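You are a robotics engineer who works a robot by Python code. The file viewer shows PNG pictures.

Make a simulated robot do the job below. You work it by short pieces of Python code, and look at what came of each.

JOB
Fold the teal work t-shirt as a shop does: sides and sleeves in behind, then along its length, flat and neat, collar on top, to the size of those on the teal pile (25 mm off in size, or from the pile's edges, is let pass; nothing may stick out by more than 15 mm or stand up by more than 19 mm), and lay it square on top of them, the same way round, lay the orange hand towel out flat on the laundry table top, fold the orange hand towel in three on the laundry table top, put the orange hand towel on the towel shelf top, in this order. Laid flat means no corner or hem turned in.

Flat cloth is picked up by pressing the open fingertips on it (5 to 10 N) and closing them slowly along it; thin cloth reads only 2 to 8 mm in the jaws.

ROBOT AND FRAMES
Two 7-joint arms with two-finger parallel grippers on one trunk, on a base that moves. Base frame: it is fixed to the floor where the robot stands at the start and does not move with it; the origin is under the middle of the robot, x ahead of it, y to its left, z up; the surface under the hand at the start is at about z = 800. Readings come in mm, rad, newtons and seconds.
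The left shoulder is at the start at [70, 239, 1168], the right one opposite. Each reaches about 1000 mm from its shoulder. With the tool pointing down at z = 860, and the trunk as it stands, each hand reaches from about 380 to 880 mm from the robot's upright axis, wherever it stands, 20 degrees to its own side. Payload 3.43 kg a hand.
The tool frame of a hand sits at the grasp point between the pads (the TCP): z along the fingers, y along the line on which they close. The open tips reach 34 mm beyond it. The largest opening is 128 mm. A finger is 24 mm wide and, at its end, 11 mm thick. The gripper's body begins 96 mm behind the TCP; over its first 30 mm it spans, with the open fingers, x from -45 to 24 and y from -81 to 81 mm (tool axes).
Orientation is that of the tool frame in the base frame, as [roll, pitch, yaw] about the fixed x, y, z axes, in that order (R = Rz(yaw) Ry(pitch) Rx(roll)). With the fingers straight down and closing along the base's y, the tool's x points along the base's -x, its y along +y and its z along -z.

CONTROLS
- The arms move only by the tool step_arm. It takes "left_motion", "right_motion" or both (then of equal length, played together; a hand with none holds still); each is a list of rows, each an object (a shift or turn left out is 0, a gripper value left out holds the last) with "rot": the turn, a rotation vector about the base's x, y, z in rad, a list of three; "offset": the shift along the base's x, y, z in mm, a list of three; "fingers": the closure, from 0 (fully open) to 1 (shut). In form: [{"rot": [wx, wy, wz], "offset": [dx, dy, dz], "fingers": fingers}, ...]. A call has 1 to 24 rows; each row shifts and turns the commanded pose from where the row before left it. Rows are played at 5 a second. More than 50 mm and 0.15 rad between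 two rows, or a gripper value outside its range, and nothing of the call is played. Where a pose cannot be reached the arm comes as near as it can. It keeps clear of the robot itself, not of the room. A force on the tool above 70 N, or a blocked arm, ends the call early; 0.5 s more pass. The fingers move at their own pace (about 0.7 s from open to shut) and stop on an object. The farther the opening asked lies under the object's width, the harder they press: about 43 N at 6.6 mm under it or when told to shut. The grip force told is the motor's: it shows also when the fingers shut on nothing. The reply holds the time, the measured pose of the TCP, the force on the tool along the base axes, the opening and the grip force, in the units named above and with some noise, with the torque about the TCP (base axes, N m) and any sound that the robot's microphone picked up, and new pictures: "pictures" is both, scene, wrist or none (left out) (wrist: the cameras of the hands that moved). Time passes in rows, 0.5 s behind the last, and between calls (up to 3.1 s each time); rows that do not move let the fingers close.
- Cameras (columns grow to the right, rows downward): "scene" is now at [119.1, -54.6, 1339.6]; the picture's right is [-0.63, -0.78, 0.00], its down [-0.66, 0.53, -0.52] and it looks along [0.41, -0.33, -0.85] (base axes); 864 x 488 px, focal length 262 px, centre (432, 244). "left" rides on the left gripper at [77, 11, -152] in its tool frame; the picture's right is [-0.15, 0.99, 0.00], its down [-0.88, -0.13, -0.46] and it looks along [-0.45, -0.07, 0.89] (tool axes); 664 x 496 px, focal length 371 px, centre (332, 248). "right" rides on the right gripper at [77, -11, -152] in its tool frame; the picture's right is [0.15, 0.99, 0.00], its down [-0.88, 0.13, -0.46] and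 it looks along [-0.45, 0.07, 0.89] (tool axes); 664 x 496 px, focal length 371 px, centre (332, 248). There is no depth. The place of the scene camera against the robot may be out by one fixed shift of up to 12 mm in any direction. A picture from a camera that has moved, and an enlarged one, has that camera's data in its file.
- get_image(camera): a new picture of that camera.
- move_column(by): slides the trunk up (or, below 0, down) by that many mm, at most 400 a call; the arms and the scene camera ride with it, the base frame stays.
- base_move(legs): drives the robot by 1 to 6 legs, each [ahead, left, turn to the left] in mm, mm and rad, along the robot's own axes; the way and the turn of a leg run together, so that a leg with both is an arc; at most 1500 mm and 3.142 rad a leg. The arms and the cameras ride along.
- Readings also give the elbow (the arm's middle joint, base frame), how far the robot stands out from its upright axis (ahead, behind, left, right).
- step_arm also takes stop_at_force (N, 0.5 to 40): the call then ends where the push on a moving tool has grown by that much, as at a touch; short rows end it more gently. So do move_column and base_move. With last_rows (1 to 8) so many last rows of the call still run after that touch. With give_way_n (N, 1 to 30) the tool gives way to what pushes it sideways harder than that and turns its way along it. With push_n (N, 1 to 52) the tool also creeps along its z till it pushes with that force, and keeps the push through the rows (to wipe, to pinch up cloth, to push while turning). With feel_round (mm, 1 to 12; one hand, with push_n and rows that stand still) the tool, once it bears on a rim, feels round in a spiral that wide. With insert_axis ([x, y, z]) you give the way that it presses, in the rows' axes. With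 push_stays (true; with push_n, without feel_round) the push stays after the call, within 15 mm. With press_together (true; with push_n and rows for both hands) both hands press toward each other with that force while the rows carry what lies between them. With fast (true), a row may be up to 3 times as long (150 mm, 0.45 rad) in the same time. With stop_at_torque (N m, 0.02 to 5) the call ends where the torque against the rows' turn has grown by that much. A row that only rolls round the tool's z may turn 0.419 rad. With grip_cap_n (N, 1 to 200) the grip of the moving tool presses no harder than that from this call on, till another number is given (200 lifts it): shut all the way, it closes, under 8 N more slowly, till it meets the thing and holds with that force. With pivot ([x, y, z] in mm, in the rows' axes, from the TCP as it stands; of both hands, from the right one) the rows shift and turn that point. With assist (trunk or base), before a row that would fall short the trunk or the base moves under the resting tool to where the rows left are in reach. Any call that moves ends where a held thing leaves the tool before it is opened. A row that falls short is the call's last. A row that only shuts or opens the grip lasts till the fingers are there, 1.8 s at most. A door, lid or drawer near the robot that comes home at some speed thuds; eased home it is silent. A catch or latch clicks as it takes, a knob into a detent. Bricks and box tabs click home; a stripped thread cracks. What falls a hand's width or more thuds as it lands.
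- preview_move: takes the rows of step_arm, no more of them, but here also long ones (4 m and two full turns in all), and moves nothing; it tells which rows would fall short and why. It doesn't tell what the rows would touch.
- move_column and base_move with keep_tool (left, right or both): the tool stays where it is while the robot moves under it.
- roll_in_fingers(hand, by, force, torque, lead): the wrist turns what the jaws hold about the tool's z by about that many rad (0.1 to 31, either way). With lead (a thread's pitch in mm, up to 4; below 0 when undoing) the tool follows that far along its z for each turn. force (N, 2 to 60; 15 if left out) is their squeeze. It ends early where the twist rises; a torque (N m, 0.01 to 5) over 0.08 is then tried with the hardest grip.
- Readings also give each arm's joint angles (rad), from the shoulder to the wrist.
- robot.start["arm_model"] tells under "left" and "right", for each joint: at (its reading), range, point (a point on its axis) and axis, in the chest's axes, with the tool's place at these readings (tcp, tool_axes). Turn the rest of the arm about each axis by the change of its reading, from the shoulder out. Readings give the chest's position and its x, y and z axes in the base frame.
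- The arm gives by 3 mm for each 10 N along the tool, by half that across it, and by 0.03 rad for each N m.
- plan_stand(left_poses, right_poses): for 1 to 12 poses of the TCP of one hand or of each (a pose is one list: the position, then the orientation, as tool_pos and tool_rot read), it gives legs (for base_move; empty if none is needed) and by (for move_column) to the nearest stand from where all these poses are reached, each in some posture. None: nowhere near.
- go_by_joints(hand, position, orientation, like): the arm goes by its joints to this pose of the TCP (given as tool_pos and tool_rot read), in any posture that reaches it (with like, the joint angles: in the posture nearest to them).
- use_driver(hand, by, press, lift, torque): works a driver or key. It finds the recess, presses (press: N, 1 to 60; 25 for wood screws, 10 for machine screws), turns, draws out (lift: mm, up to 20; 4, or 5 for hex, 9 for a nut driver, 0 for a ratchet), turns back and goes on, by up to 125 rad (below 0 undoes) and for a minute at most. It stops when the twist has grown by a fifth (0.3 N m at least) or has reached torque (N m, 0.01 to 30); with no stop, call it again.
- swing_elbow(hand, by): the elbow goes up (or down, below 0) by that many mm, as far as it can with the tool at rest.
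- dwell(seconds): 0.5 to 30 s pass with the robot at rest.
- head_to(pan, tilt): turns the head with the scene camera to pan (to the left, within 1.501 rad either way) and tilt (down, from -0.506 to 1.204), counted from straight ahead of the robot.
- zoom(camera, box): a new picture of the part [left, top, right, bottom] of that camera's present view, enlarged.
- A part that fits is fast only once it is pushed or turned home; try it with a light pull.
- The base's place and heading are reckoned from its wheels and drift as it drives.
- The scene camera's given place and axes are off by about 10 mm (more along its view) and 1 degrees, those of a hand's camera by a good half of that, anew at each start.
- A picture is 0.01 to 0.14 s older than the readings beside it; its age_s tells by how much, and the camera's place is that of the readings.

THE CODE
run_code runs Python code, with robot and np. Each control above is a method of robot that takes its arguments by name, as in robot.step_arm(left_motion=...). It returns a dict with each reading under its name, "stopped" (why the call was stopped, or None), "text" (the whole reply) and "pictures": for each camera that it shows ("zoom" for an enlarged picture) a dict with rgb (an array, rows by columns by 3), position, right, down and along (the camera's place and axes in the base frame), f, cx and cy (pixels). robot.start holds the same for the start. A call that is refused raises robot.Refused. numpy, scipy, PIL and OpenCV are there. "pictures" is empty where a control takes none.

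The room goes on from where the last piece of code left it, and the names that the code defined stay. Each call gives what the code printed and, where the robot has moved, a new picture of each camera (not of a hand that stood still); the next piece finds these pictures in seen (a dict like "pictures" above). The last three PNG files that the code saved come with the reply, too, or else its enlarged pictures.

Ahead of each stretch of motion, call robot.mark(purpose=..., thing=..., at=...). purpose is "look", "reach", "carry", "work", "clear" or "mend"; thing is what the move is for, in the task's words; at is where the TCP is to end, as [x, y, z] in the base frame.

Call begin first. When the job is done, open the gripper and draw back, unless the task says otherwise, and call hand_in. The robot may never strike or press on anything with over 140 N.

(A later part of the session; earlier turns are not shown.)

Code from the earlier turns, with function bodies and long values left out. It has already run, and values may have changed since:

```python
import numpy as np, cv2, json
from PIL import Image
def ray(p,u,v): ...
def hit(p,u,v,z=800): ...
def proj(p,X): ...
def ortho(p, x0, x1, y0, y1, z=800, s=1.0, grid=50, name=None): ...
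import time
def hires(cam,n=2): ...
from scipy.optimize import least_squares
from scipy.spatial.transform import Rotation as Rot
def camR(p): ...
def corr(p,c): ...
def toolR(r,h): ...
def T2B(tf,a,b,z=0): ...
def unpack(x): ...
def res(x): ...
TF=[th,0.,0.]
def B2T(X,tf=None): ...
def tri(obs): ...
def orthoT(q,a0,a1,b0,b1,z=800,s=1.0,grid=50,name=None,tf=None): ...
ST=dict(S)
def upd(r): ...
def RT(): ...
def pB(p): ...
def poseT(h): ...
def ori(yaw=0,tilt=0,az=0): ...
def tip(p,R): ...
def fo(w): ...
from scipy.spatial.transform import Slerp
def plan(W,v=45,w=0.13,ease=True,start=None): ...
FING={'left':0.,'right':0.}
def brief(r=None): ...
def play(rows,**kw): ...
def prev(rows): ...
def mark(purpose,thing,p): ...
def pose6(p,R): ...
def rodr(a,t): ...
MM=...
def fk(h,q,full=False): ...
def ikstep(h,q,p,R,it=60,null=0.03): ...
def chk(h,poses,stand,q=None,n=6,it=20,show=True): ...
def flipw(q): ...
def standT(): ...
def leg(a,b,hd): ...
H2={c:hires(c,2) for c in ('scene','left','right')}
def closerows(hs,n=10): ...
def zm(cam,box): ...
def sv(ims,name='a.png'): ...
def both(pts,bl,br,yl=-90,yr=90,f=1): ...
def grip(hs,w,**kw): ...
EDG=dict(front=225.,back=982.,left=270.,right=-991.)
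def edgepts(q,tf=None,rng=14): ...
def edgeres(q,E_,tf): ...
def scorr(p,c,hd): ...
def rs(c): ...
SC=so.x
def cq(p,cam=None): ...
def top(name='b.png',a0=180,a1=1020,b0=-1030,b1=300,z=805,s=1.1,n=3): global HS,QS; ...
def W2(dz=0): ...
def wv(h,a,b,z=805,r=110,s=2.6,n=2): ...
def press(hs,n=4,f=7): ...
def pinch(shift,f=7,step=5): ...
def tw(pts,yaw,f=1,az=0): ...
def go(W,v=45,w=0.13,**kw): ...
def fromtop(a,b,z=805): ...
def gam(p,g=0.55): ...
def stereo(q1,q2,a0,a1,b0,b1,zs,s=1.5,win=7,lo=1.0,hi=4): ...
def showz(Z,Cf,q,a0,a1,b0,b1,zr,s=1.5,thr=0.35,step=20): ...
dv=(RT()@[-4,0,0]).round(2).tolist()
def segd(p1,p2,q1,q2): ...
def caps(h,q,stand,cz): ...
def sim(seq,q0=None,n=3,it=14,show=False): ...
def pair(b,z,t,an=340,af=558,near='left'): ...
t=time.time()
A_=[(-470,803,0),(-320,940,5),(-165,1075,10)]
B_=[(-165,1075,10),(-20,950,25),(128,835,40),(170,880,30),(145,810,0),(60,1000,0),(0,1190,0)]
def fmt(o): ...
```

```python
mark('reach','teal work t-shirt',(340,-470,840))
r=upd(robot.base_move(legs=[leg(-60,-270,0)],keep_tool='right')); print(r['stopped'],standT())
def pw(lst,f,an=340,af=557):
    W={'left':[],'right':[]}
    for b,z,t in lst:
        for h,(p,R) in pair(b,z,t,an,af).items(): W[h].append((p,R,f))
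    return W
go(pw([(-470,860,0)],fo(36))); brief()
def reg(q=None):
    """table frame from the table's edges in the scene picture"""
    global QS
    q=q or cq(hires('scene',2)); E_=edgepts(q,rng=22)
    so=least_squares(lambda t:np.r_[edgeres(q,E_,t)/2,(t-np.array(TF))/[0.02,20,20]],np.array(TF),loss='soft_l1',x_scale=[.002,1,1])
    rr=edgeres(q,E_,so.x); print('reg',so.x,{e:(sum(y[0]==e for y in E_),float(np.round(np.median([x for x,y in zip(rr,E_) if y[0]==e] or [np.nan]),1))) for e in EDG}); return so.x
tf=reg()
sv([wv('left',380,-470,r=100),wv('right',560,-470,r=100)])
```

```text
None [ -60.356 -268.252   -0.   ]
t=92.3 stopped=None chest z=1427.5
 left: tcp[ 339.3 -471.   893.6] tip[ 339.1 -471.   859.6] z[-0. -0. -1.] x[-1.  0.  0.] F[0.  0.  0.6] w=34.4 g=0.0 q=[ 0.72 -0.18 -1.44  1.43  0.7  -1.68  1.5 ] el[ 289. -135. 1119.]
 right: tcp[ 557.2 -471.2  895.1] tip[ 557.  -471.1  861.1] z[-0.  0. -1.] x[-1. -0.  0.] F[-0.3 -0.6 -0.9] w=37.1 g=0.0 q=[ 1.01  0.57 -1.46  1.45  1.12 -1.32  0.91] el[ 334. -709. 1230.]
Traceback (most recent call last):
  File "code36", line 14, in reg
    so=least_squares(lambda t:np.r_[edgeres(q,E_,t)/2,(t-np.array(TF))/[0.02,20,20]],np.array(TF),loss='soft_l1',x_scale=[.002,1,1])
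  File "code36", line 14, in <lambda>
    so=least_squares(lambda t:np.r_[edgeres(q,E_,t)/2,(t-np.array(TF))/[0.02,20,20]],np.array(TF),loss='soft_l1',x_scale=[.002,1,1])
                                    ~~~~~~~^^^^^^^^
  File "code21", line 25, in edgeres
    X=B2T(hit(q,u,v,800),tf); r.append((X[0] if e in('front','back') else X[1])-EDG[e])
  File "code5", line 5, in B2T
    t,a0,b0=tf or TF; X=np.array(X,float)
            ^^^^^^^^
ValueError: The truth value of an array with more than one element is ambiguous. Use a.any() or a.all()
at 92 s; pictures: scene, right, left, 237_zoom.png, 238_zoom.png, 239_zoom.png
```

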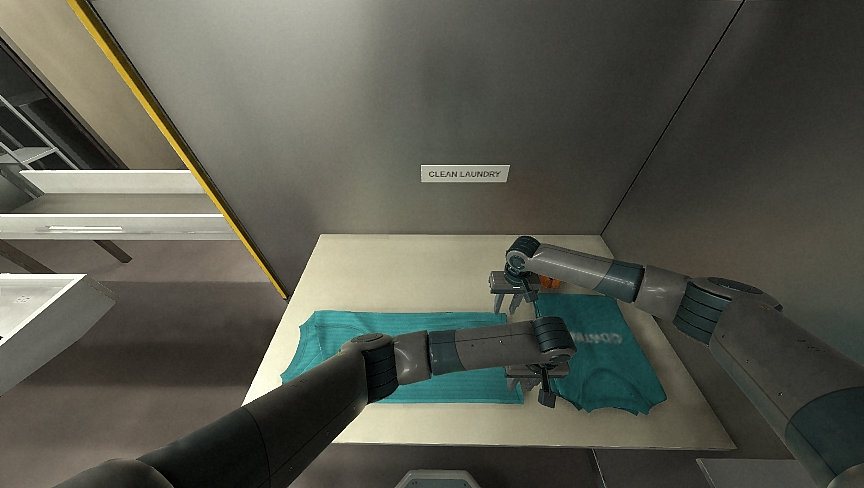

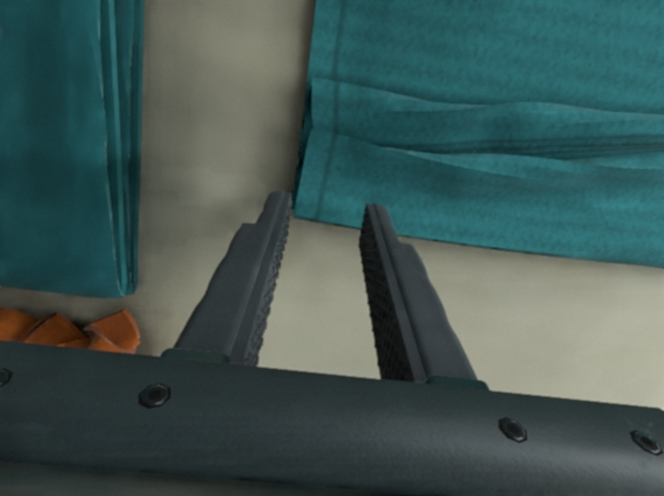

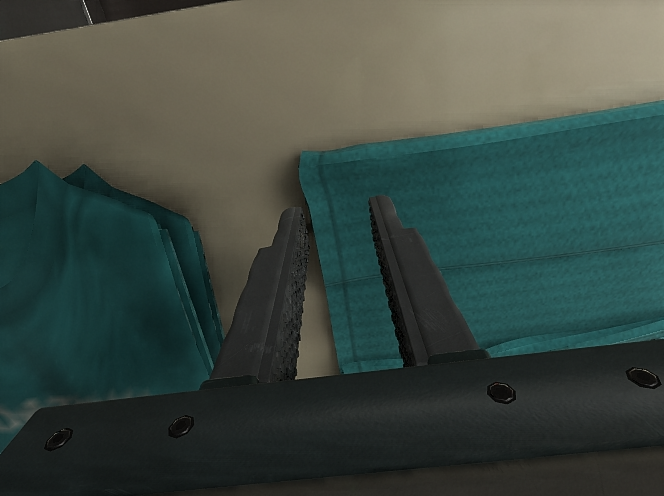

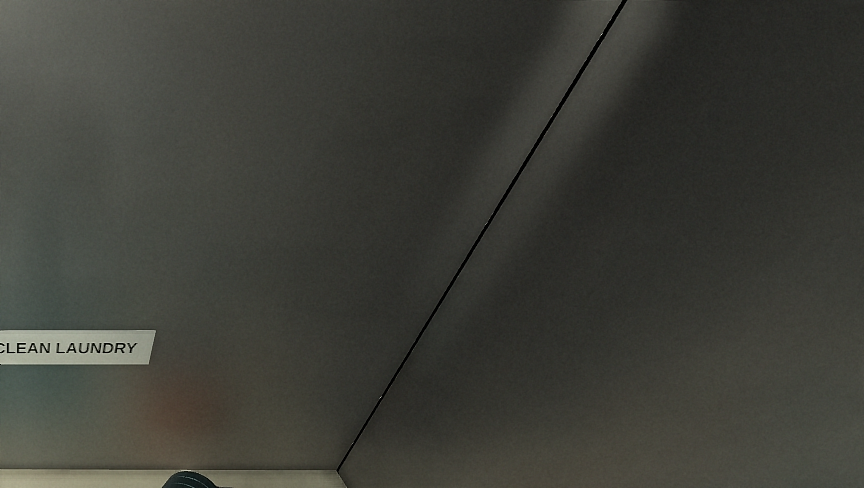

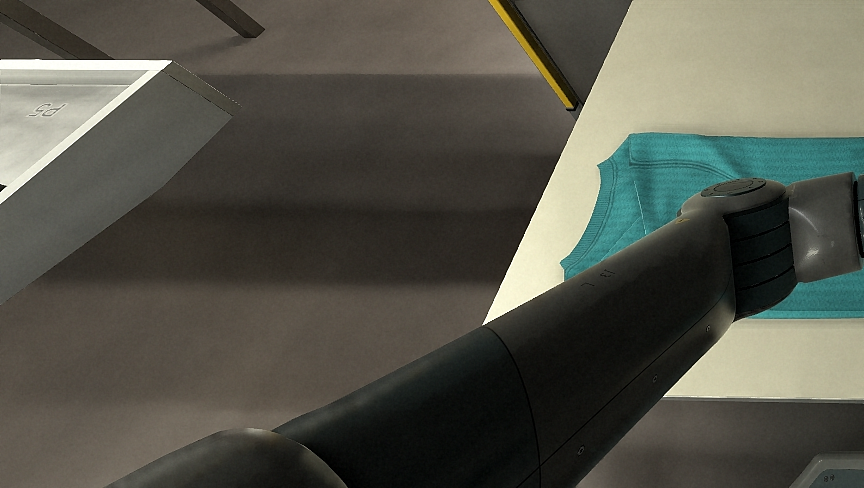

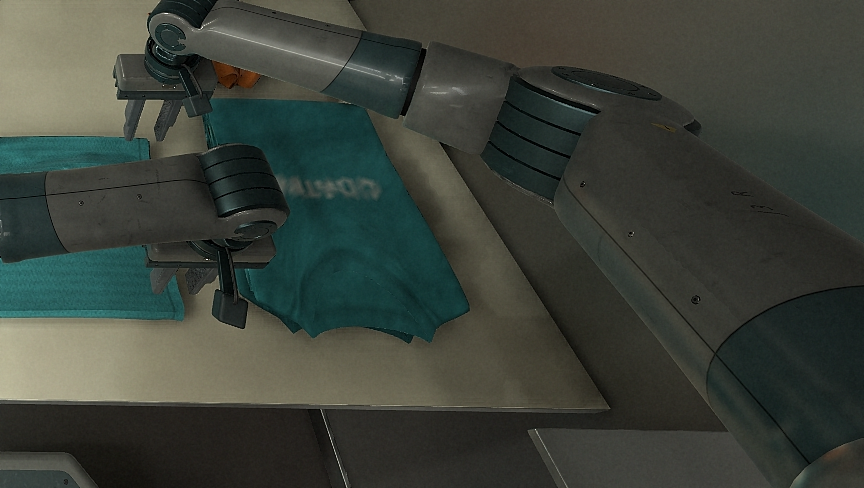

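```python
def B2T(X,tf=None):
    t,a0,b0=TF if tf is None else tf; X=np.array(X,float)
    return np.array([X[0]*np.cos(t)+X[1]*np.sin(t)-a0,-X[0]*np.sin(t)+X[1]*np.cos(t)-b0,X[2]])
qn=cq(hires('scene',2)); tf=reg(qn)
X,e=tri([(QS,97*3,288*3),(qn,171,488+61),(scorr(H2['scene'],SC,0.147),-1,-1)][:2]); print('tub',B2T(X).round(),e)
sv([wv('left',380,-470,r=100,z=808),wv('right',560,-470,r=100,z=810)])
```

```text
reg [ 0.144 -0.325  1.638] {'front': (31, -1.2), 'back': (37, 1.2), 'left': (22, -0.6), 'right': (19, 0.8)}
tub [ 712. 1060.  842.] [2.3, 1.5]
at 92 s; pictures: a.png
```

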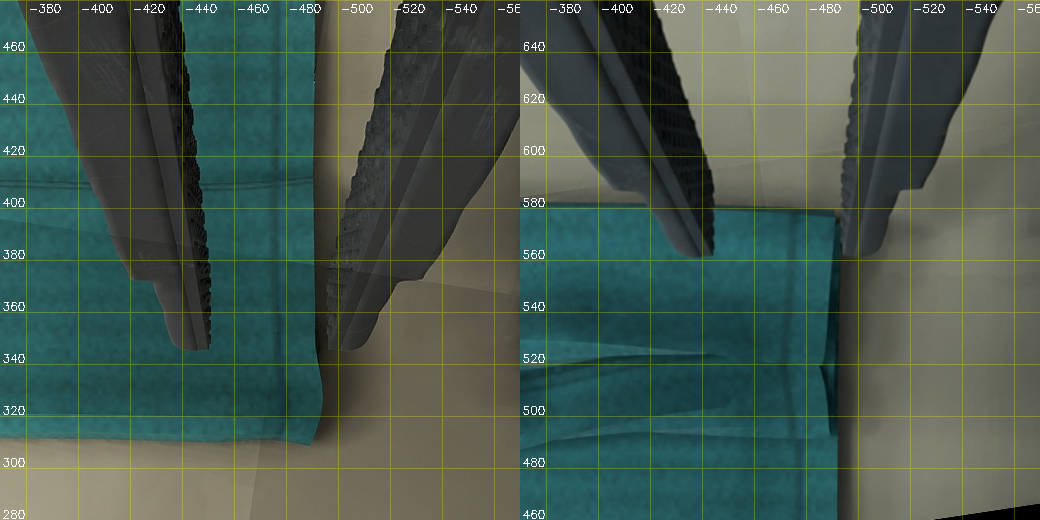

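```python
go({'left':tw([(337,-469,812,0)],0,f=FING['left']),'right':tw([(556,-465,812,0)],0,f=FING['right'])},v=25)
press(('left','right'),n=5); brief()
def shut(hs,f=7,step=6):
    w0={h:128*(1-FING[h]) for h in hs}; n=int(max(1,round((max(w0.values())-14)/step)))
    return play({h:[dict(offset=[0,0,0],fingers=round(fo(w),4)) for w in np.linspace(w0[h],14,n+1)[1:]]+[dict(offset=[0,0,0],fingers=1.0)]*2 for h in hs},push_n=f)
shut(('left','right')); brief()
sv([zm('left',[230,130,450,295]),zm('right',[220,130,440,295])])
```

```text
t=95.2 stopped=None chest z=1427.8
 left: tcp[ 336.7 -469.4  839.2] tip[ 336.8 -469.3  805.2] z[ 0.  0. -1.] x[-1. -0. -0.] F[ 0.7 -0.   4.3] w=34.4 g=0.1 q=[ 0.67 -0.18 -1.47  1.31  0.64 -1.57  1.45] el[ 271. -137. 1104.]
 right: tcp[ 556.1 -464.6  839.4] tip[ 556.4 -464.6  805.4] z[ 0.01 -0.   -1.  ] x[-1.    0.   -0.01] F[-0.1 -0.7  7.6] w=36.0 g=0.0 q=[ 0.94  0.51 -1.47  1.32  1.07 -1.24  0.88] el[ 328. -685. 1201.]
t=102.2 stopped=None chest z=1427.6
 left: tcp[ 336.7 -469.9  839.5] tip[ 336.9 -469.8  805.5] z[ 0.01  0.   -1.  ] x[-1.    0.   -0.01] F[0.3 1.1 6.7] w=6.5 g=18.5 q=[ 0.67 -0.18 -1.47  1.31  0.64 -1.57  1.45] el[ 271. -137. 1104.]
 right: tcp[ 556.3 -464.5  839.2] tip[ 556.4 -464.6  805.2] z[ 0. -0. -1.] x[-1.  0. -0.] F[-0.2  0.3  7.6] w=5.2 g=11.4 q=[ 0.94  0.5  -1.47  1.32  1.07 -1.24  0.87] el[ 328. -684. 1200.]
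at 102 s; pictures: scene, right, left, a.png
```

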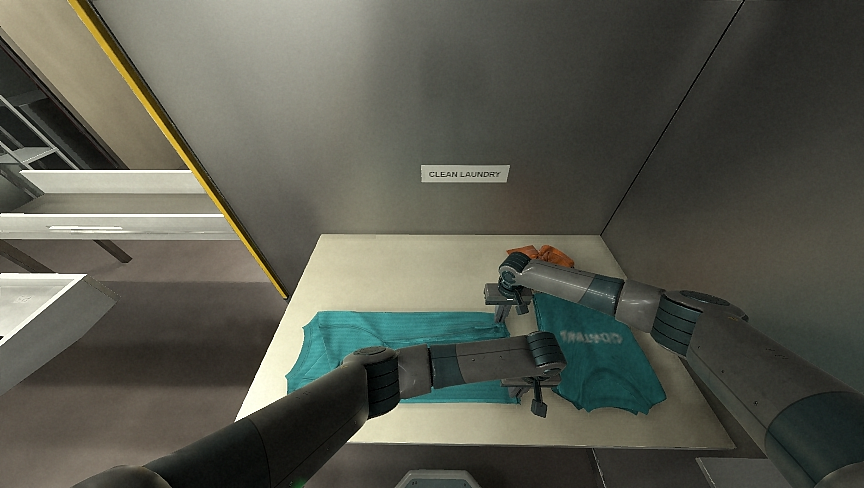

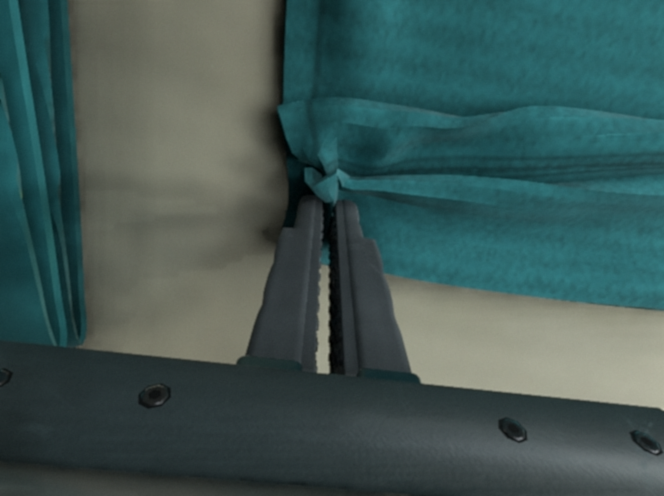

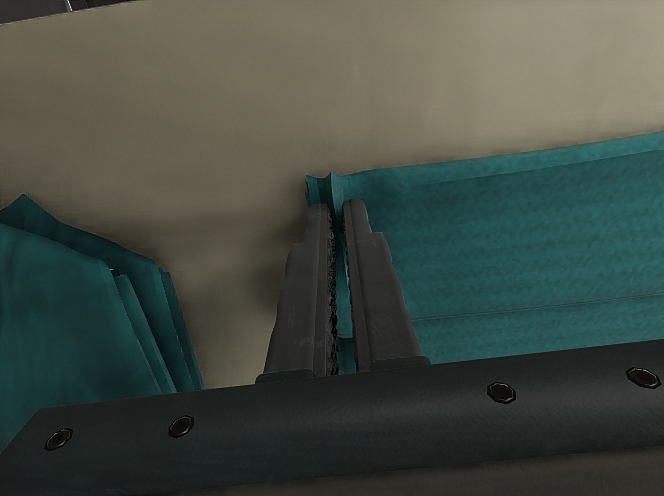

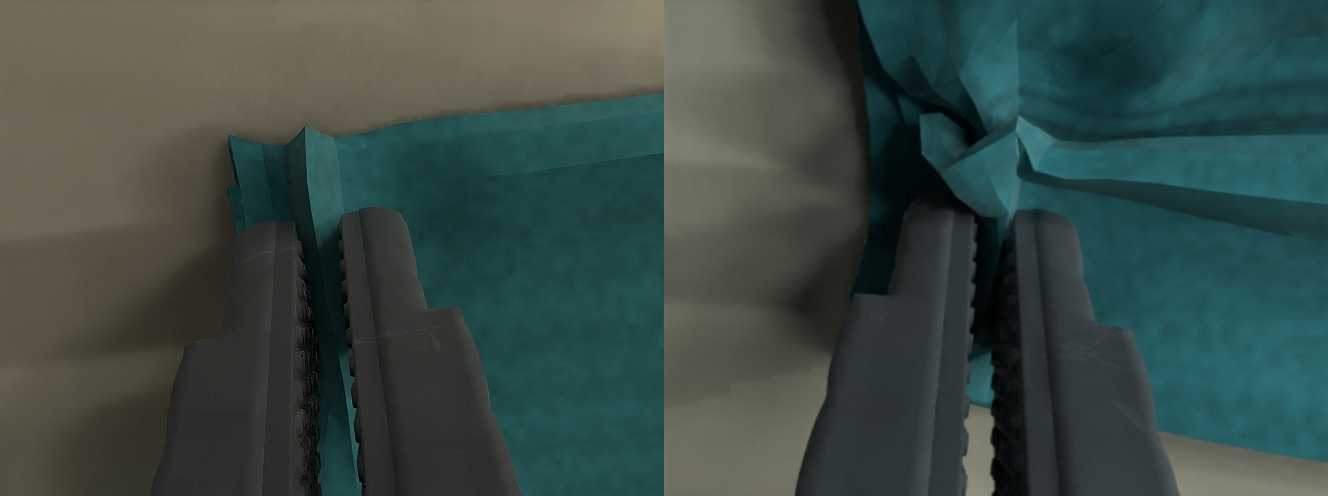

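```python
def pw2(lst,f=1,an=337,af=556.5):
    W={'left':[],'right':[]}
    for bn,bf,z,t in lst:
        R=ori(0,t,-90); W['left'].append((tip((an,bn,z),R),R,f)); W['right'].append((tip((af,bf,z),R),R,f))
    return W
mark('work','teal work t-shirt',(337,135,860))
go(pw2([(-425,-421,868,0),(-310,-308,978,4),(-195,-195,1072,9),(-150,-150,1058,13)]),v=32); brief()
```

```text
t=106.9 stopped=None chest z=1426.4
 left: tcp[ 336.8 -141.  1088.6] tip[ 336.7 -148.7 1055.5] z[-0.   -0.23 -0.97] x[-1.  0.  0.] F[-0.1  0.2  0.6] w=4.8 g=42.7 q=[ 0.98  0.74 -1.24  2.42  1.22 -1.6   1.56] el[ 297.  239. 1247.]
 right: tcp[ 556.  -142.6 1087.8] tip[ 556.2 -150.4 1054.7] z[ 0.01 -0.23 -0.97] x[-1.    0.   -0.01] F[ 0.4 -0.6 -1.6] w=4.6 g=8.7 q=[ 1.31 -0.17 -1.45  1.1   1.18 -1.82  1.24] el[ 414. -400. 1321.]
at 107 s; pictures: scene, right, left
```

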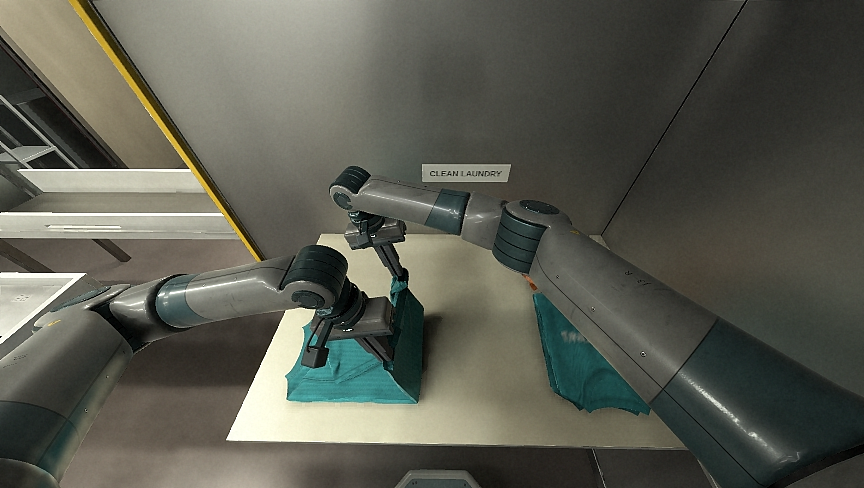

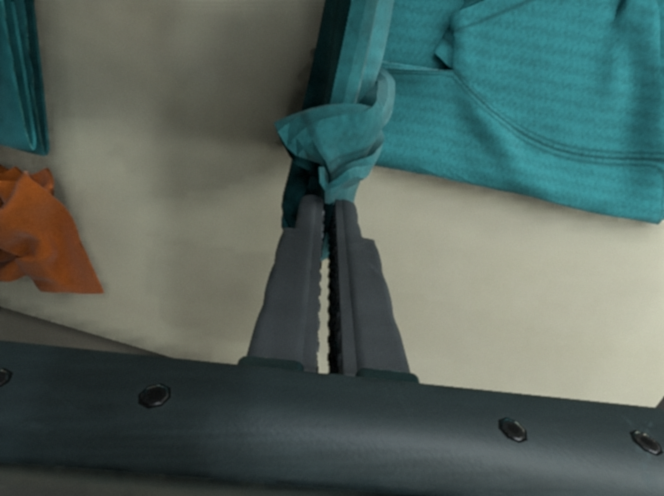

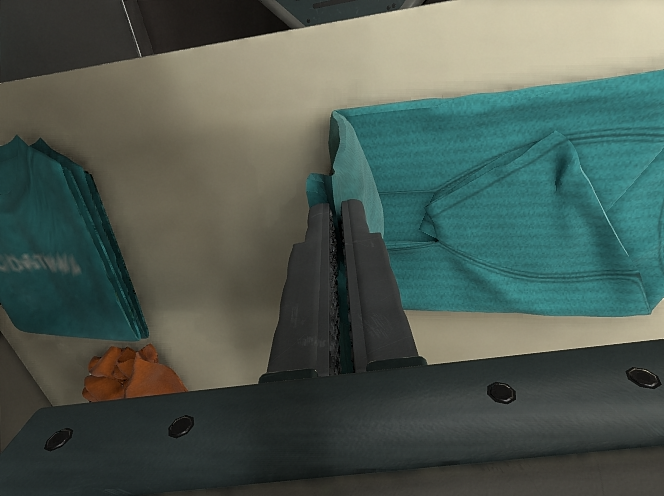

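```python
r=upd(robot.base_move(legs=[leg(-40,150,0)],keep_tool='both')); print(r['stopped'],standT()); brief()
HS=hires('scene',3); QS=cq(HS); tf=reg(QS)
orthoT(QS,200,700,-400,300,z=806,s=1.7,name='b.png');
```

```text
None [-36.077 150.915  -0.003]
t=116.1 stopped=None chest z=1426.1
 left: tcp[ 338.8 -144.7 1088. ] tip[ 338.7 -152.3 1054.9] z[-0.   -0.22 -0.97] x[-1. -0.  0.] F[-0.6  0.2  0.3] w=4.8 g=42.7 q=[ 1.05 -0.3  -1.42  1.63  1.02 -1.66  1.8 ] el[ 383.  234. 1233.]
 right: tcp[ 558.  -146.2 1087.7] tip[ 557.9 -154.  1054.6] z[-0.   -0.23 -0.97] x[-1.  0.  0.] F[ 1.6 -0.5 -0.8] w=4.6 g=8.8 q=[ 1.27  0.76 -1.42  1.8   1.22 -1.76  1.02] el[ 352. -360. 1332.]
reg [0.147 1.902 0.306] {'front': (35, -0.8), 'back': (31, 1.6), 'left': (16, 0.3), 'right': (14, -0.6)}
at 117 s; pictures: scene, right, left, b.png
```

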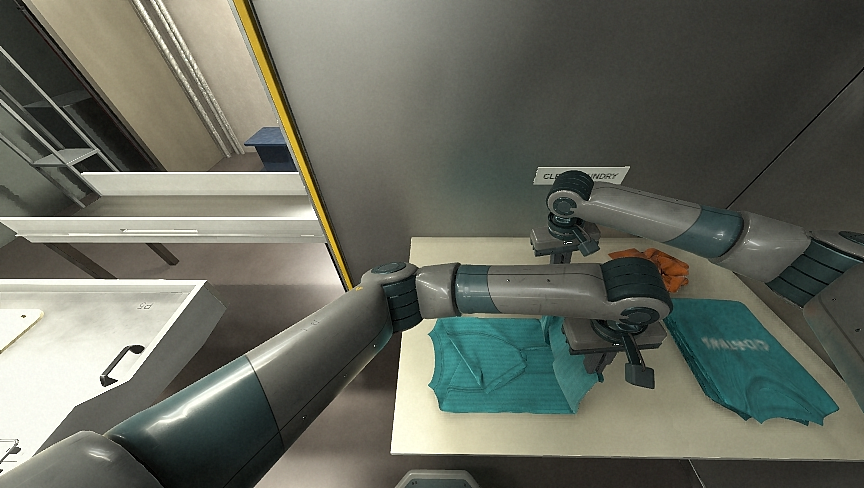

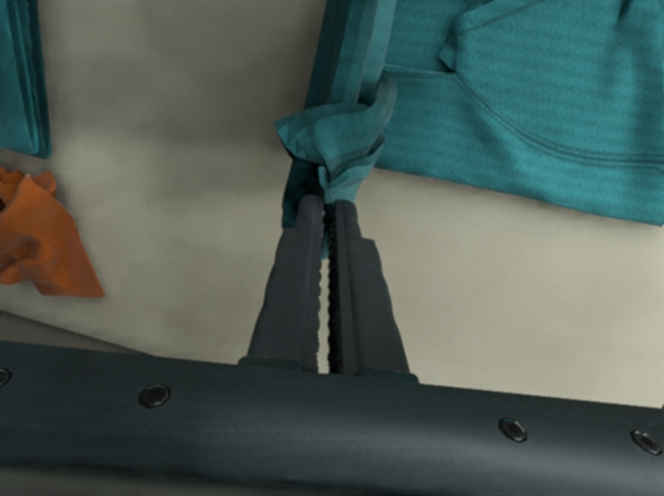

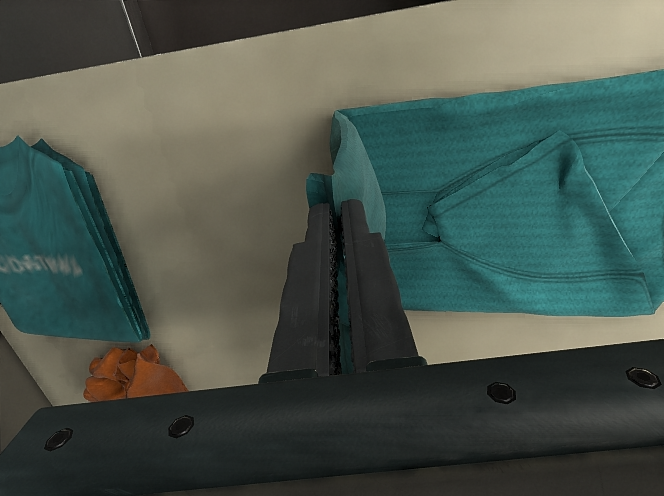

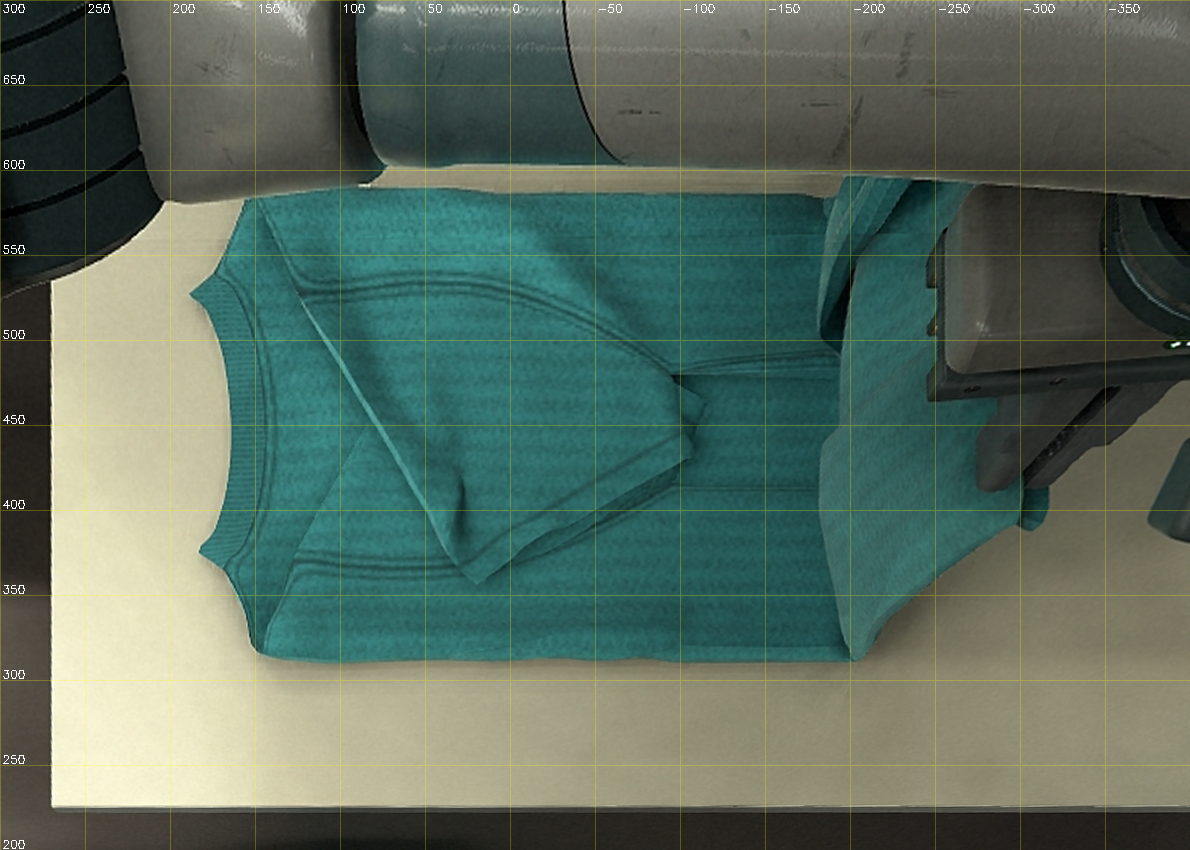

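```python
go(pw2([(-60,-60,998,20),(40,40,912,32),(113,113,836,42)],an=339,af=559),v=28); brief()
HS=hires('scene',3); QS=cq(HS)
orthoT(QS,200,700,-300,300,z=815,s=1.7,name='b.png');
```

```text
t=120.4 stopped=None chest z=1426.1
 left: tcp[339.1 138.1 861.8] tip[339.1 115.3 836.6] z[ 0.   -0.67 -0.74] x[-1.  0. -0.] F[-1.1  0.5  1.4] w=4.4 g=43.3 q=[ 0.62  0.61 -1.52  1.91  0.88 -0.66  1.25] el[ 250.  610. 1128.]
 right: tcp[559.4 138.4 861.1] tip[559.5 115.5 836. ] z[ 0.   -0.67 -0.74] x[-1. -0. -0.] F[ 2.3 -2.   0.1] w=4.5 g=7.6 q=[ 1.   -0.3  -1.82  0.54  0.92 -1.71  1.05] el[ 364.   70. 1204.]
at 120 s; pictures: scene, right, left, b.png
```

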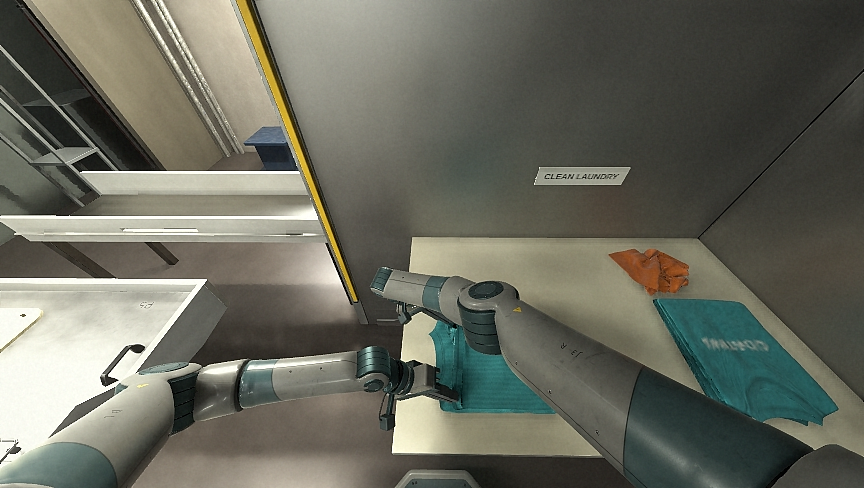

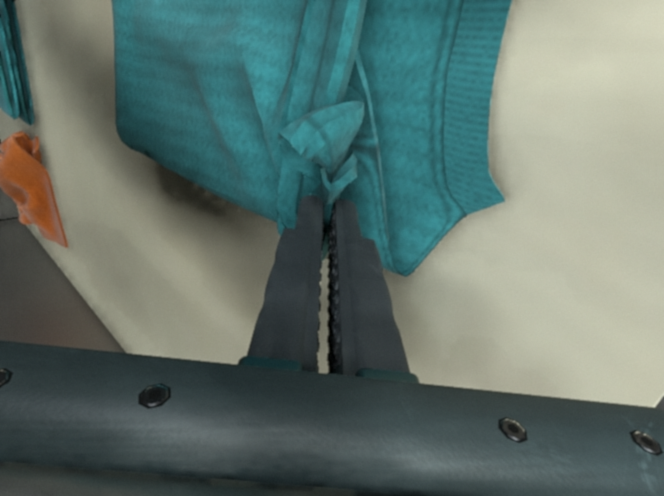

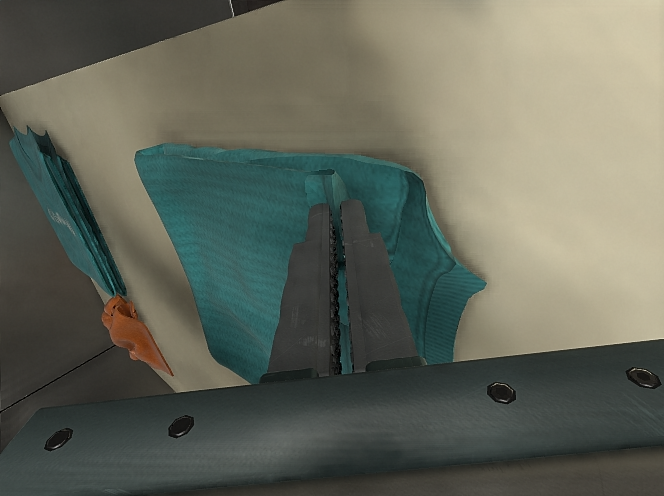

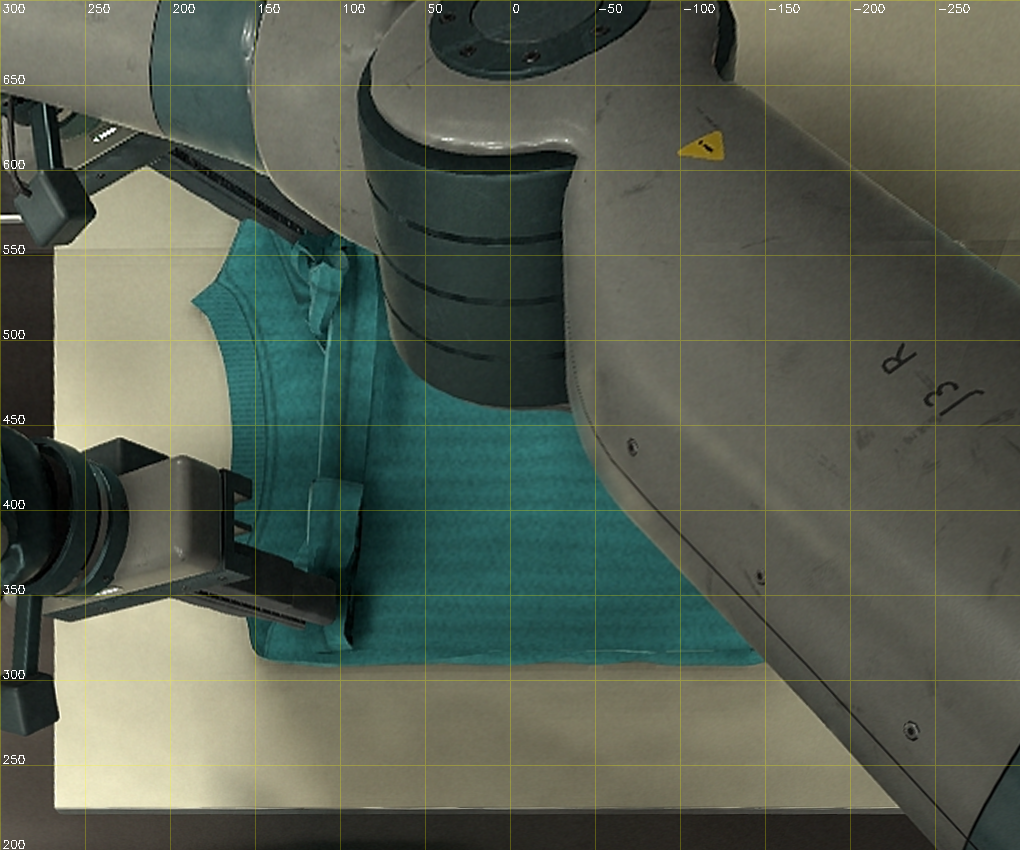

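```python
ql=cq(seen['left'],'left'); qr=cq(seen['right'],'right')
print(B2T(hit(ql,136,153,818)).round(),B2T(hit(ql,208,355,818)).round(),B2T(hit(qr,118,135,818)).round(),B2T(hit(qr,115,10,818)).round())
mark('clear','teal work t-shirt',(339,170,900))
rows=plan(pw2([(150,150,850,38),(150,150,872,15)],f=fo(40),an=339,af=559),v=20)
for h in rows:
    for x in rows[h]: x['fingers']=fo(40)
    rows[h]=[dict(offset=[0,0,1.5],fingers=fo(40))]*2+[dict(offset=[0,0,0],fingers=fo(40))]+rows[h]
if 'every row' in prev(rows)['text']: play(rows)
brief()
HS=hires('scene',3); QS=cq(HS)
sv([wv('left',400,110,r=120,z=815,s=2.4),wv('right',540,110,r=120,z=815,s=2.4)])
```

```text
[ 319. -193.  818.] [ 627. -222.  818.] [ 588. -203.  818.] [ 473. -178.  818.]
10 rows: every row is in reach
t=123.0 stopped=None chest z=1425.3
 left: tcp[338.9 159.5 907.8] tip[338.8 150.7 874.9] z[-0.   -0.26 -0.97] x[-1. -0.  0.] F[-0.2  0.6  0.1] w=39.4 g=0.1 q=[ 0.8   0.47 -1.56  2.08  0.8  -1.35  1.59] el[ 317.  557. 1149.]
 right: tcp[558.3 158.8 908.8] tip[558.3 150.  876. ] z[ 0.   -0.26 -0.97] x[-1. -0.  0.] F[ 0.5 -0.4 -1.5] w=39.5 g=0.0 q=[ 1.08  0.05 -1.59  1.21  1.03 -1.61  1.22] el[ 412.  -77. 1223.]
at 123 s; pictures: scene, right, left, a.png
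```

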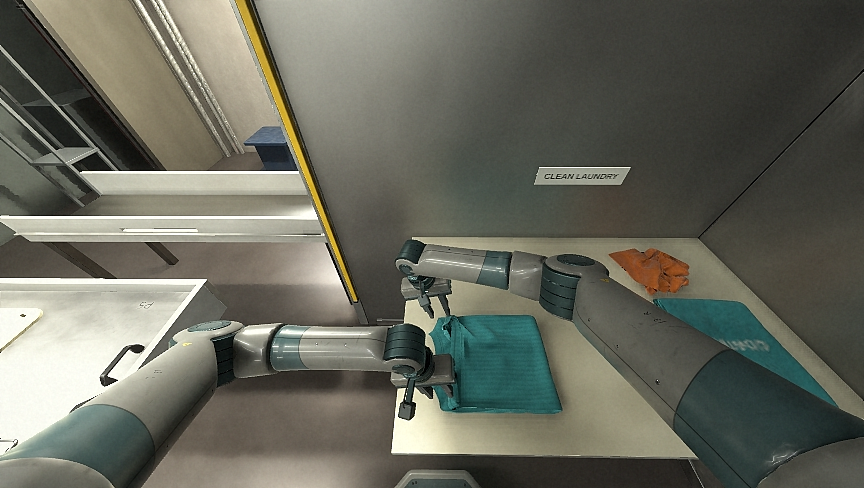

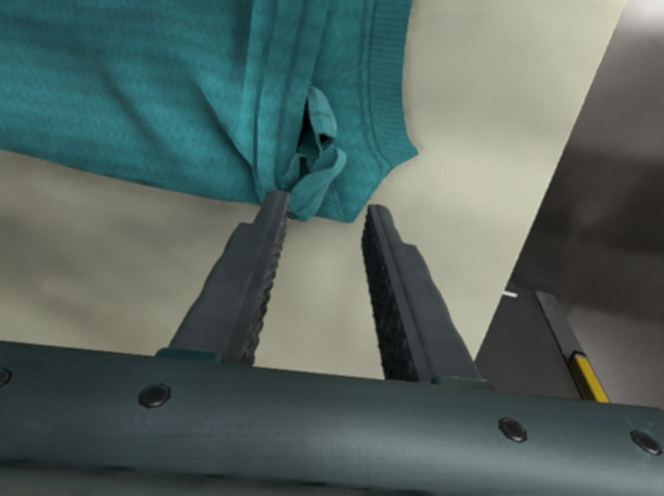

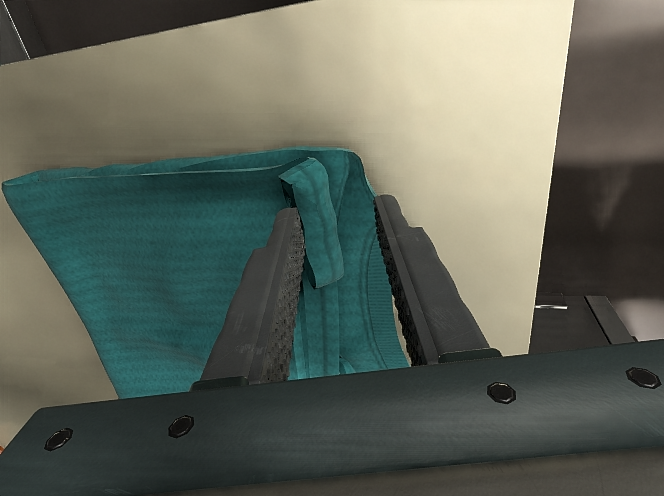

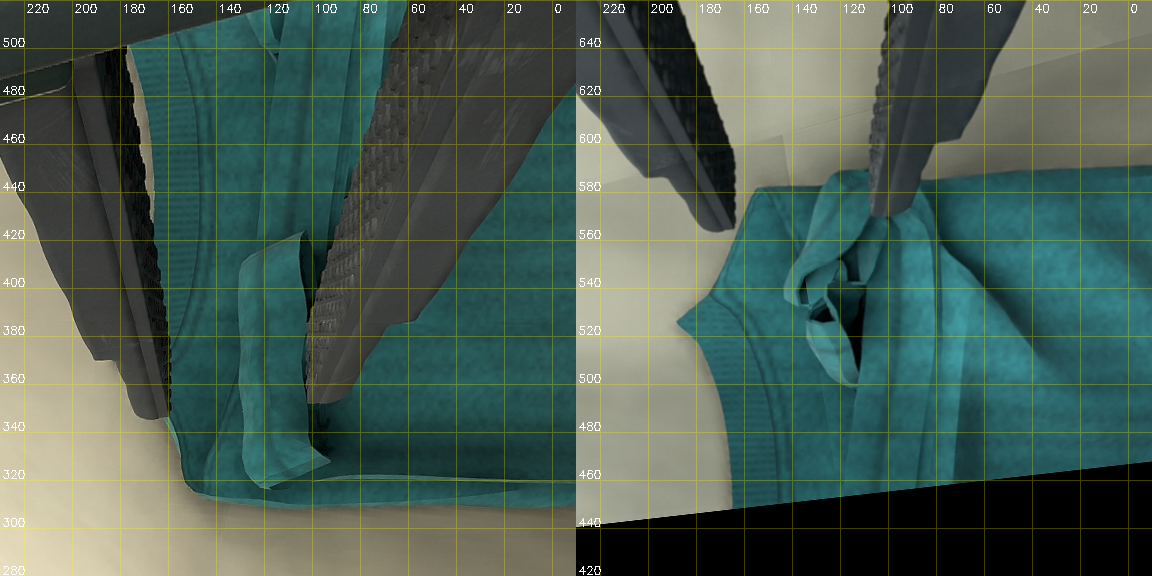

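```python
orthoT(QS,250,680,-250,280,z=815,s=2.2,name='b.png')
HL=cq(hires('left',3)); HR=cq(hires('right',3))
sv([zm('left',[240,130,440,330]),zm('right',[220,60,420,240])],'a.png')
Z,Cf=stereo(QS,HL,290,610,-200,200,np.arange(794,855,1.0),win=5); a=showz(Z,Cf,HL,290,610,-200,200,(800,845))
Z,Cf=stereo(QS,HR,290,610,-200,200,np.arange(794,855,1.0),win=5); b=showz(Z,Cf,HR,290,610,-200,200,(800,845))
Image.fromarray(np.vstack([a,b])).save('c.png')
```

```text
at 123 s; pictures: b.png, a.png, c.png
```

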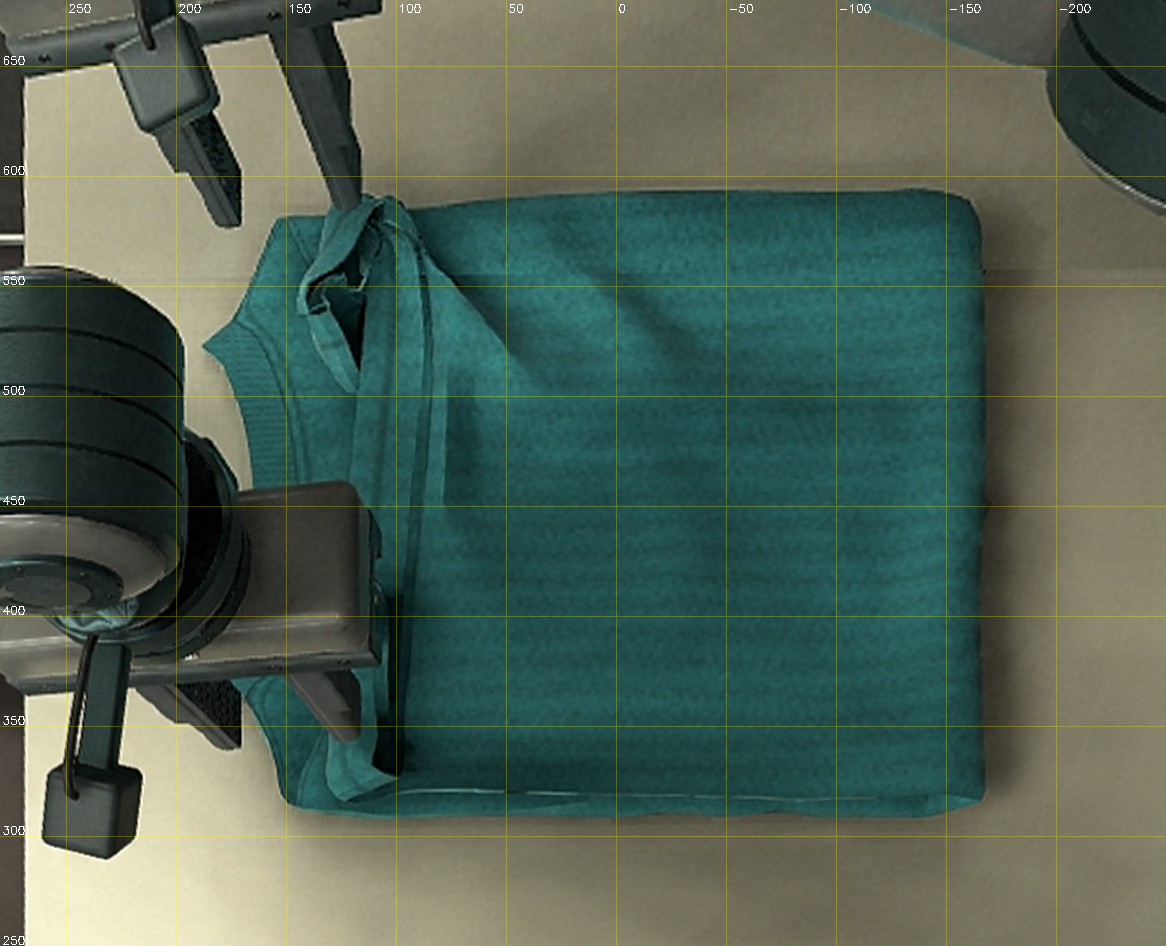

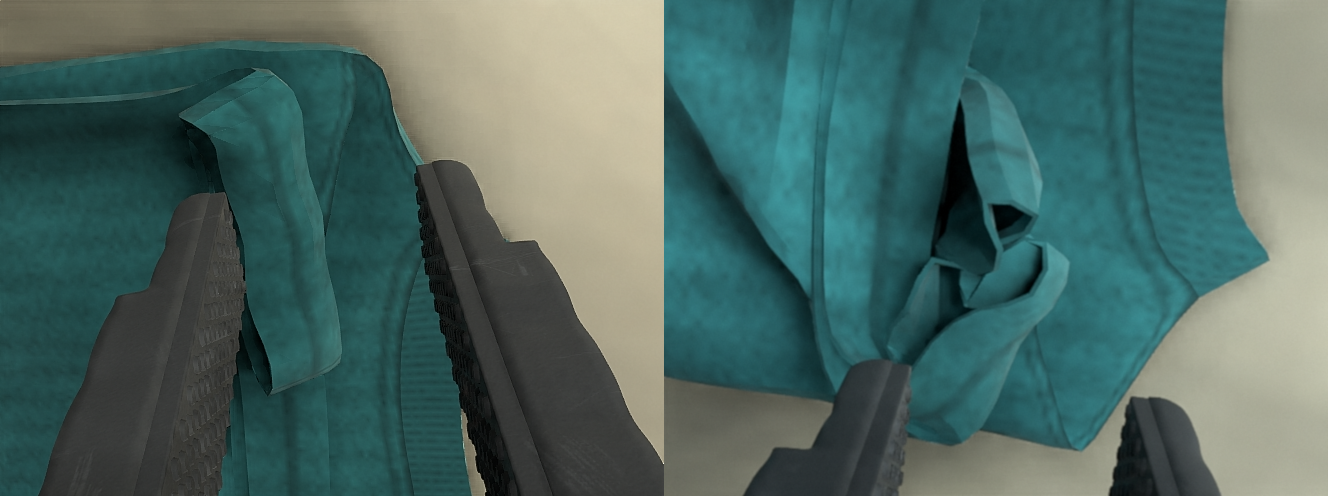

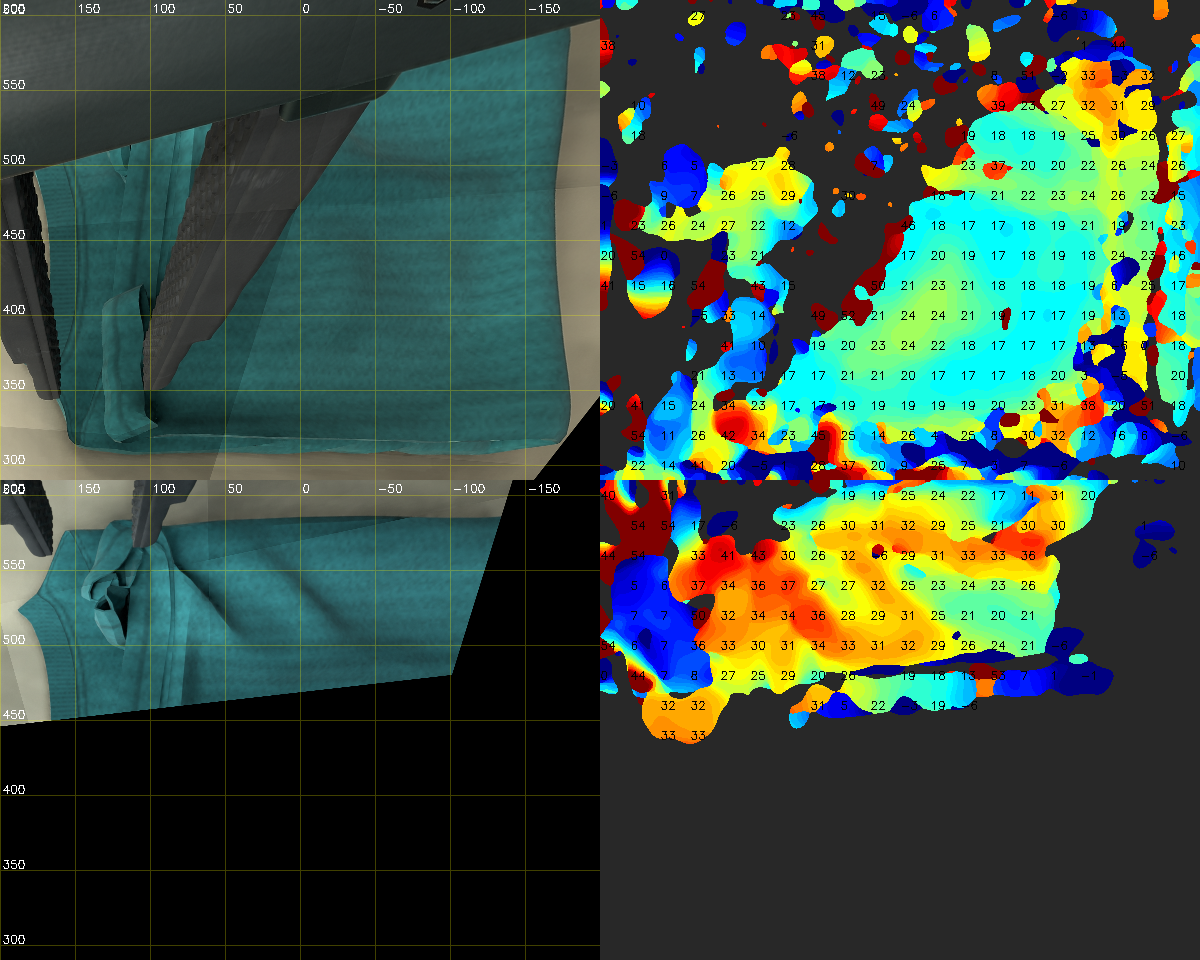

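```python
def w2(l,r,f,yaw=0):
    return {'left':tw(l,yaw,f=f,az=-90),'right':tw(r,yaw,f=f,az=-90)}
mark('mend','teal work t-shirt',(355,175,850))
go(w2([(350,90,872,5),(355,62,850,0),(355,62,819,0)],[(552,90,872,5),(548,55,850,0),(548,55,821,0)],fo(14)),v=28)
go(w2([(353,110,818,0),(350,185,815,0),(350,195,850,0)],[(550,105,820,0),(552,190,816,0),(552,200,850,0)],fo(14)),v=14); brief()
HS=hires('scene',3); QS=cq(HS); orthoT(QS,250,680,-250,280,z=815,s=2.0,name='b.png')
sv([wv('left',400,130,r=120,z=815,s=2.4),wv('right',540,130,r=120,z=815,s=2.4)])
```

```text
t=130.4 stopped=None chest z=1426.4
 left: tcp[350.2 194.9 884.5] tip[350.3 194.8 850.5] z[ 0. -0. -1.] x[-1. -0. -0.] F[-0.   0.4 -0.1] w=14.4 g=0.1 q=[ 0.85  0.41 -1.64  1.99  0.82 -1.53  1.62] el[ 337.  531. 1157.]
 right: tcp[552.  199.3 884.6] tip[552.  199.3 850.6] z[ 0. -0. -1.] x[-1.  0. -0.] F[ 0.5 -0.4 -1.7] w=13.5 g=0.1 q=[ 1.    0.09 -1.51  1.24  1.02 -1.4   1.18] el[ 396.  -95. 1197.]
at 130 s; pictures: scene, right, left, b.png, a.png
```

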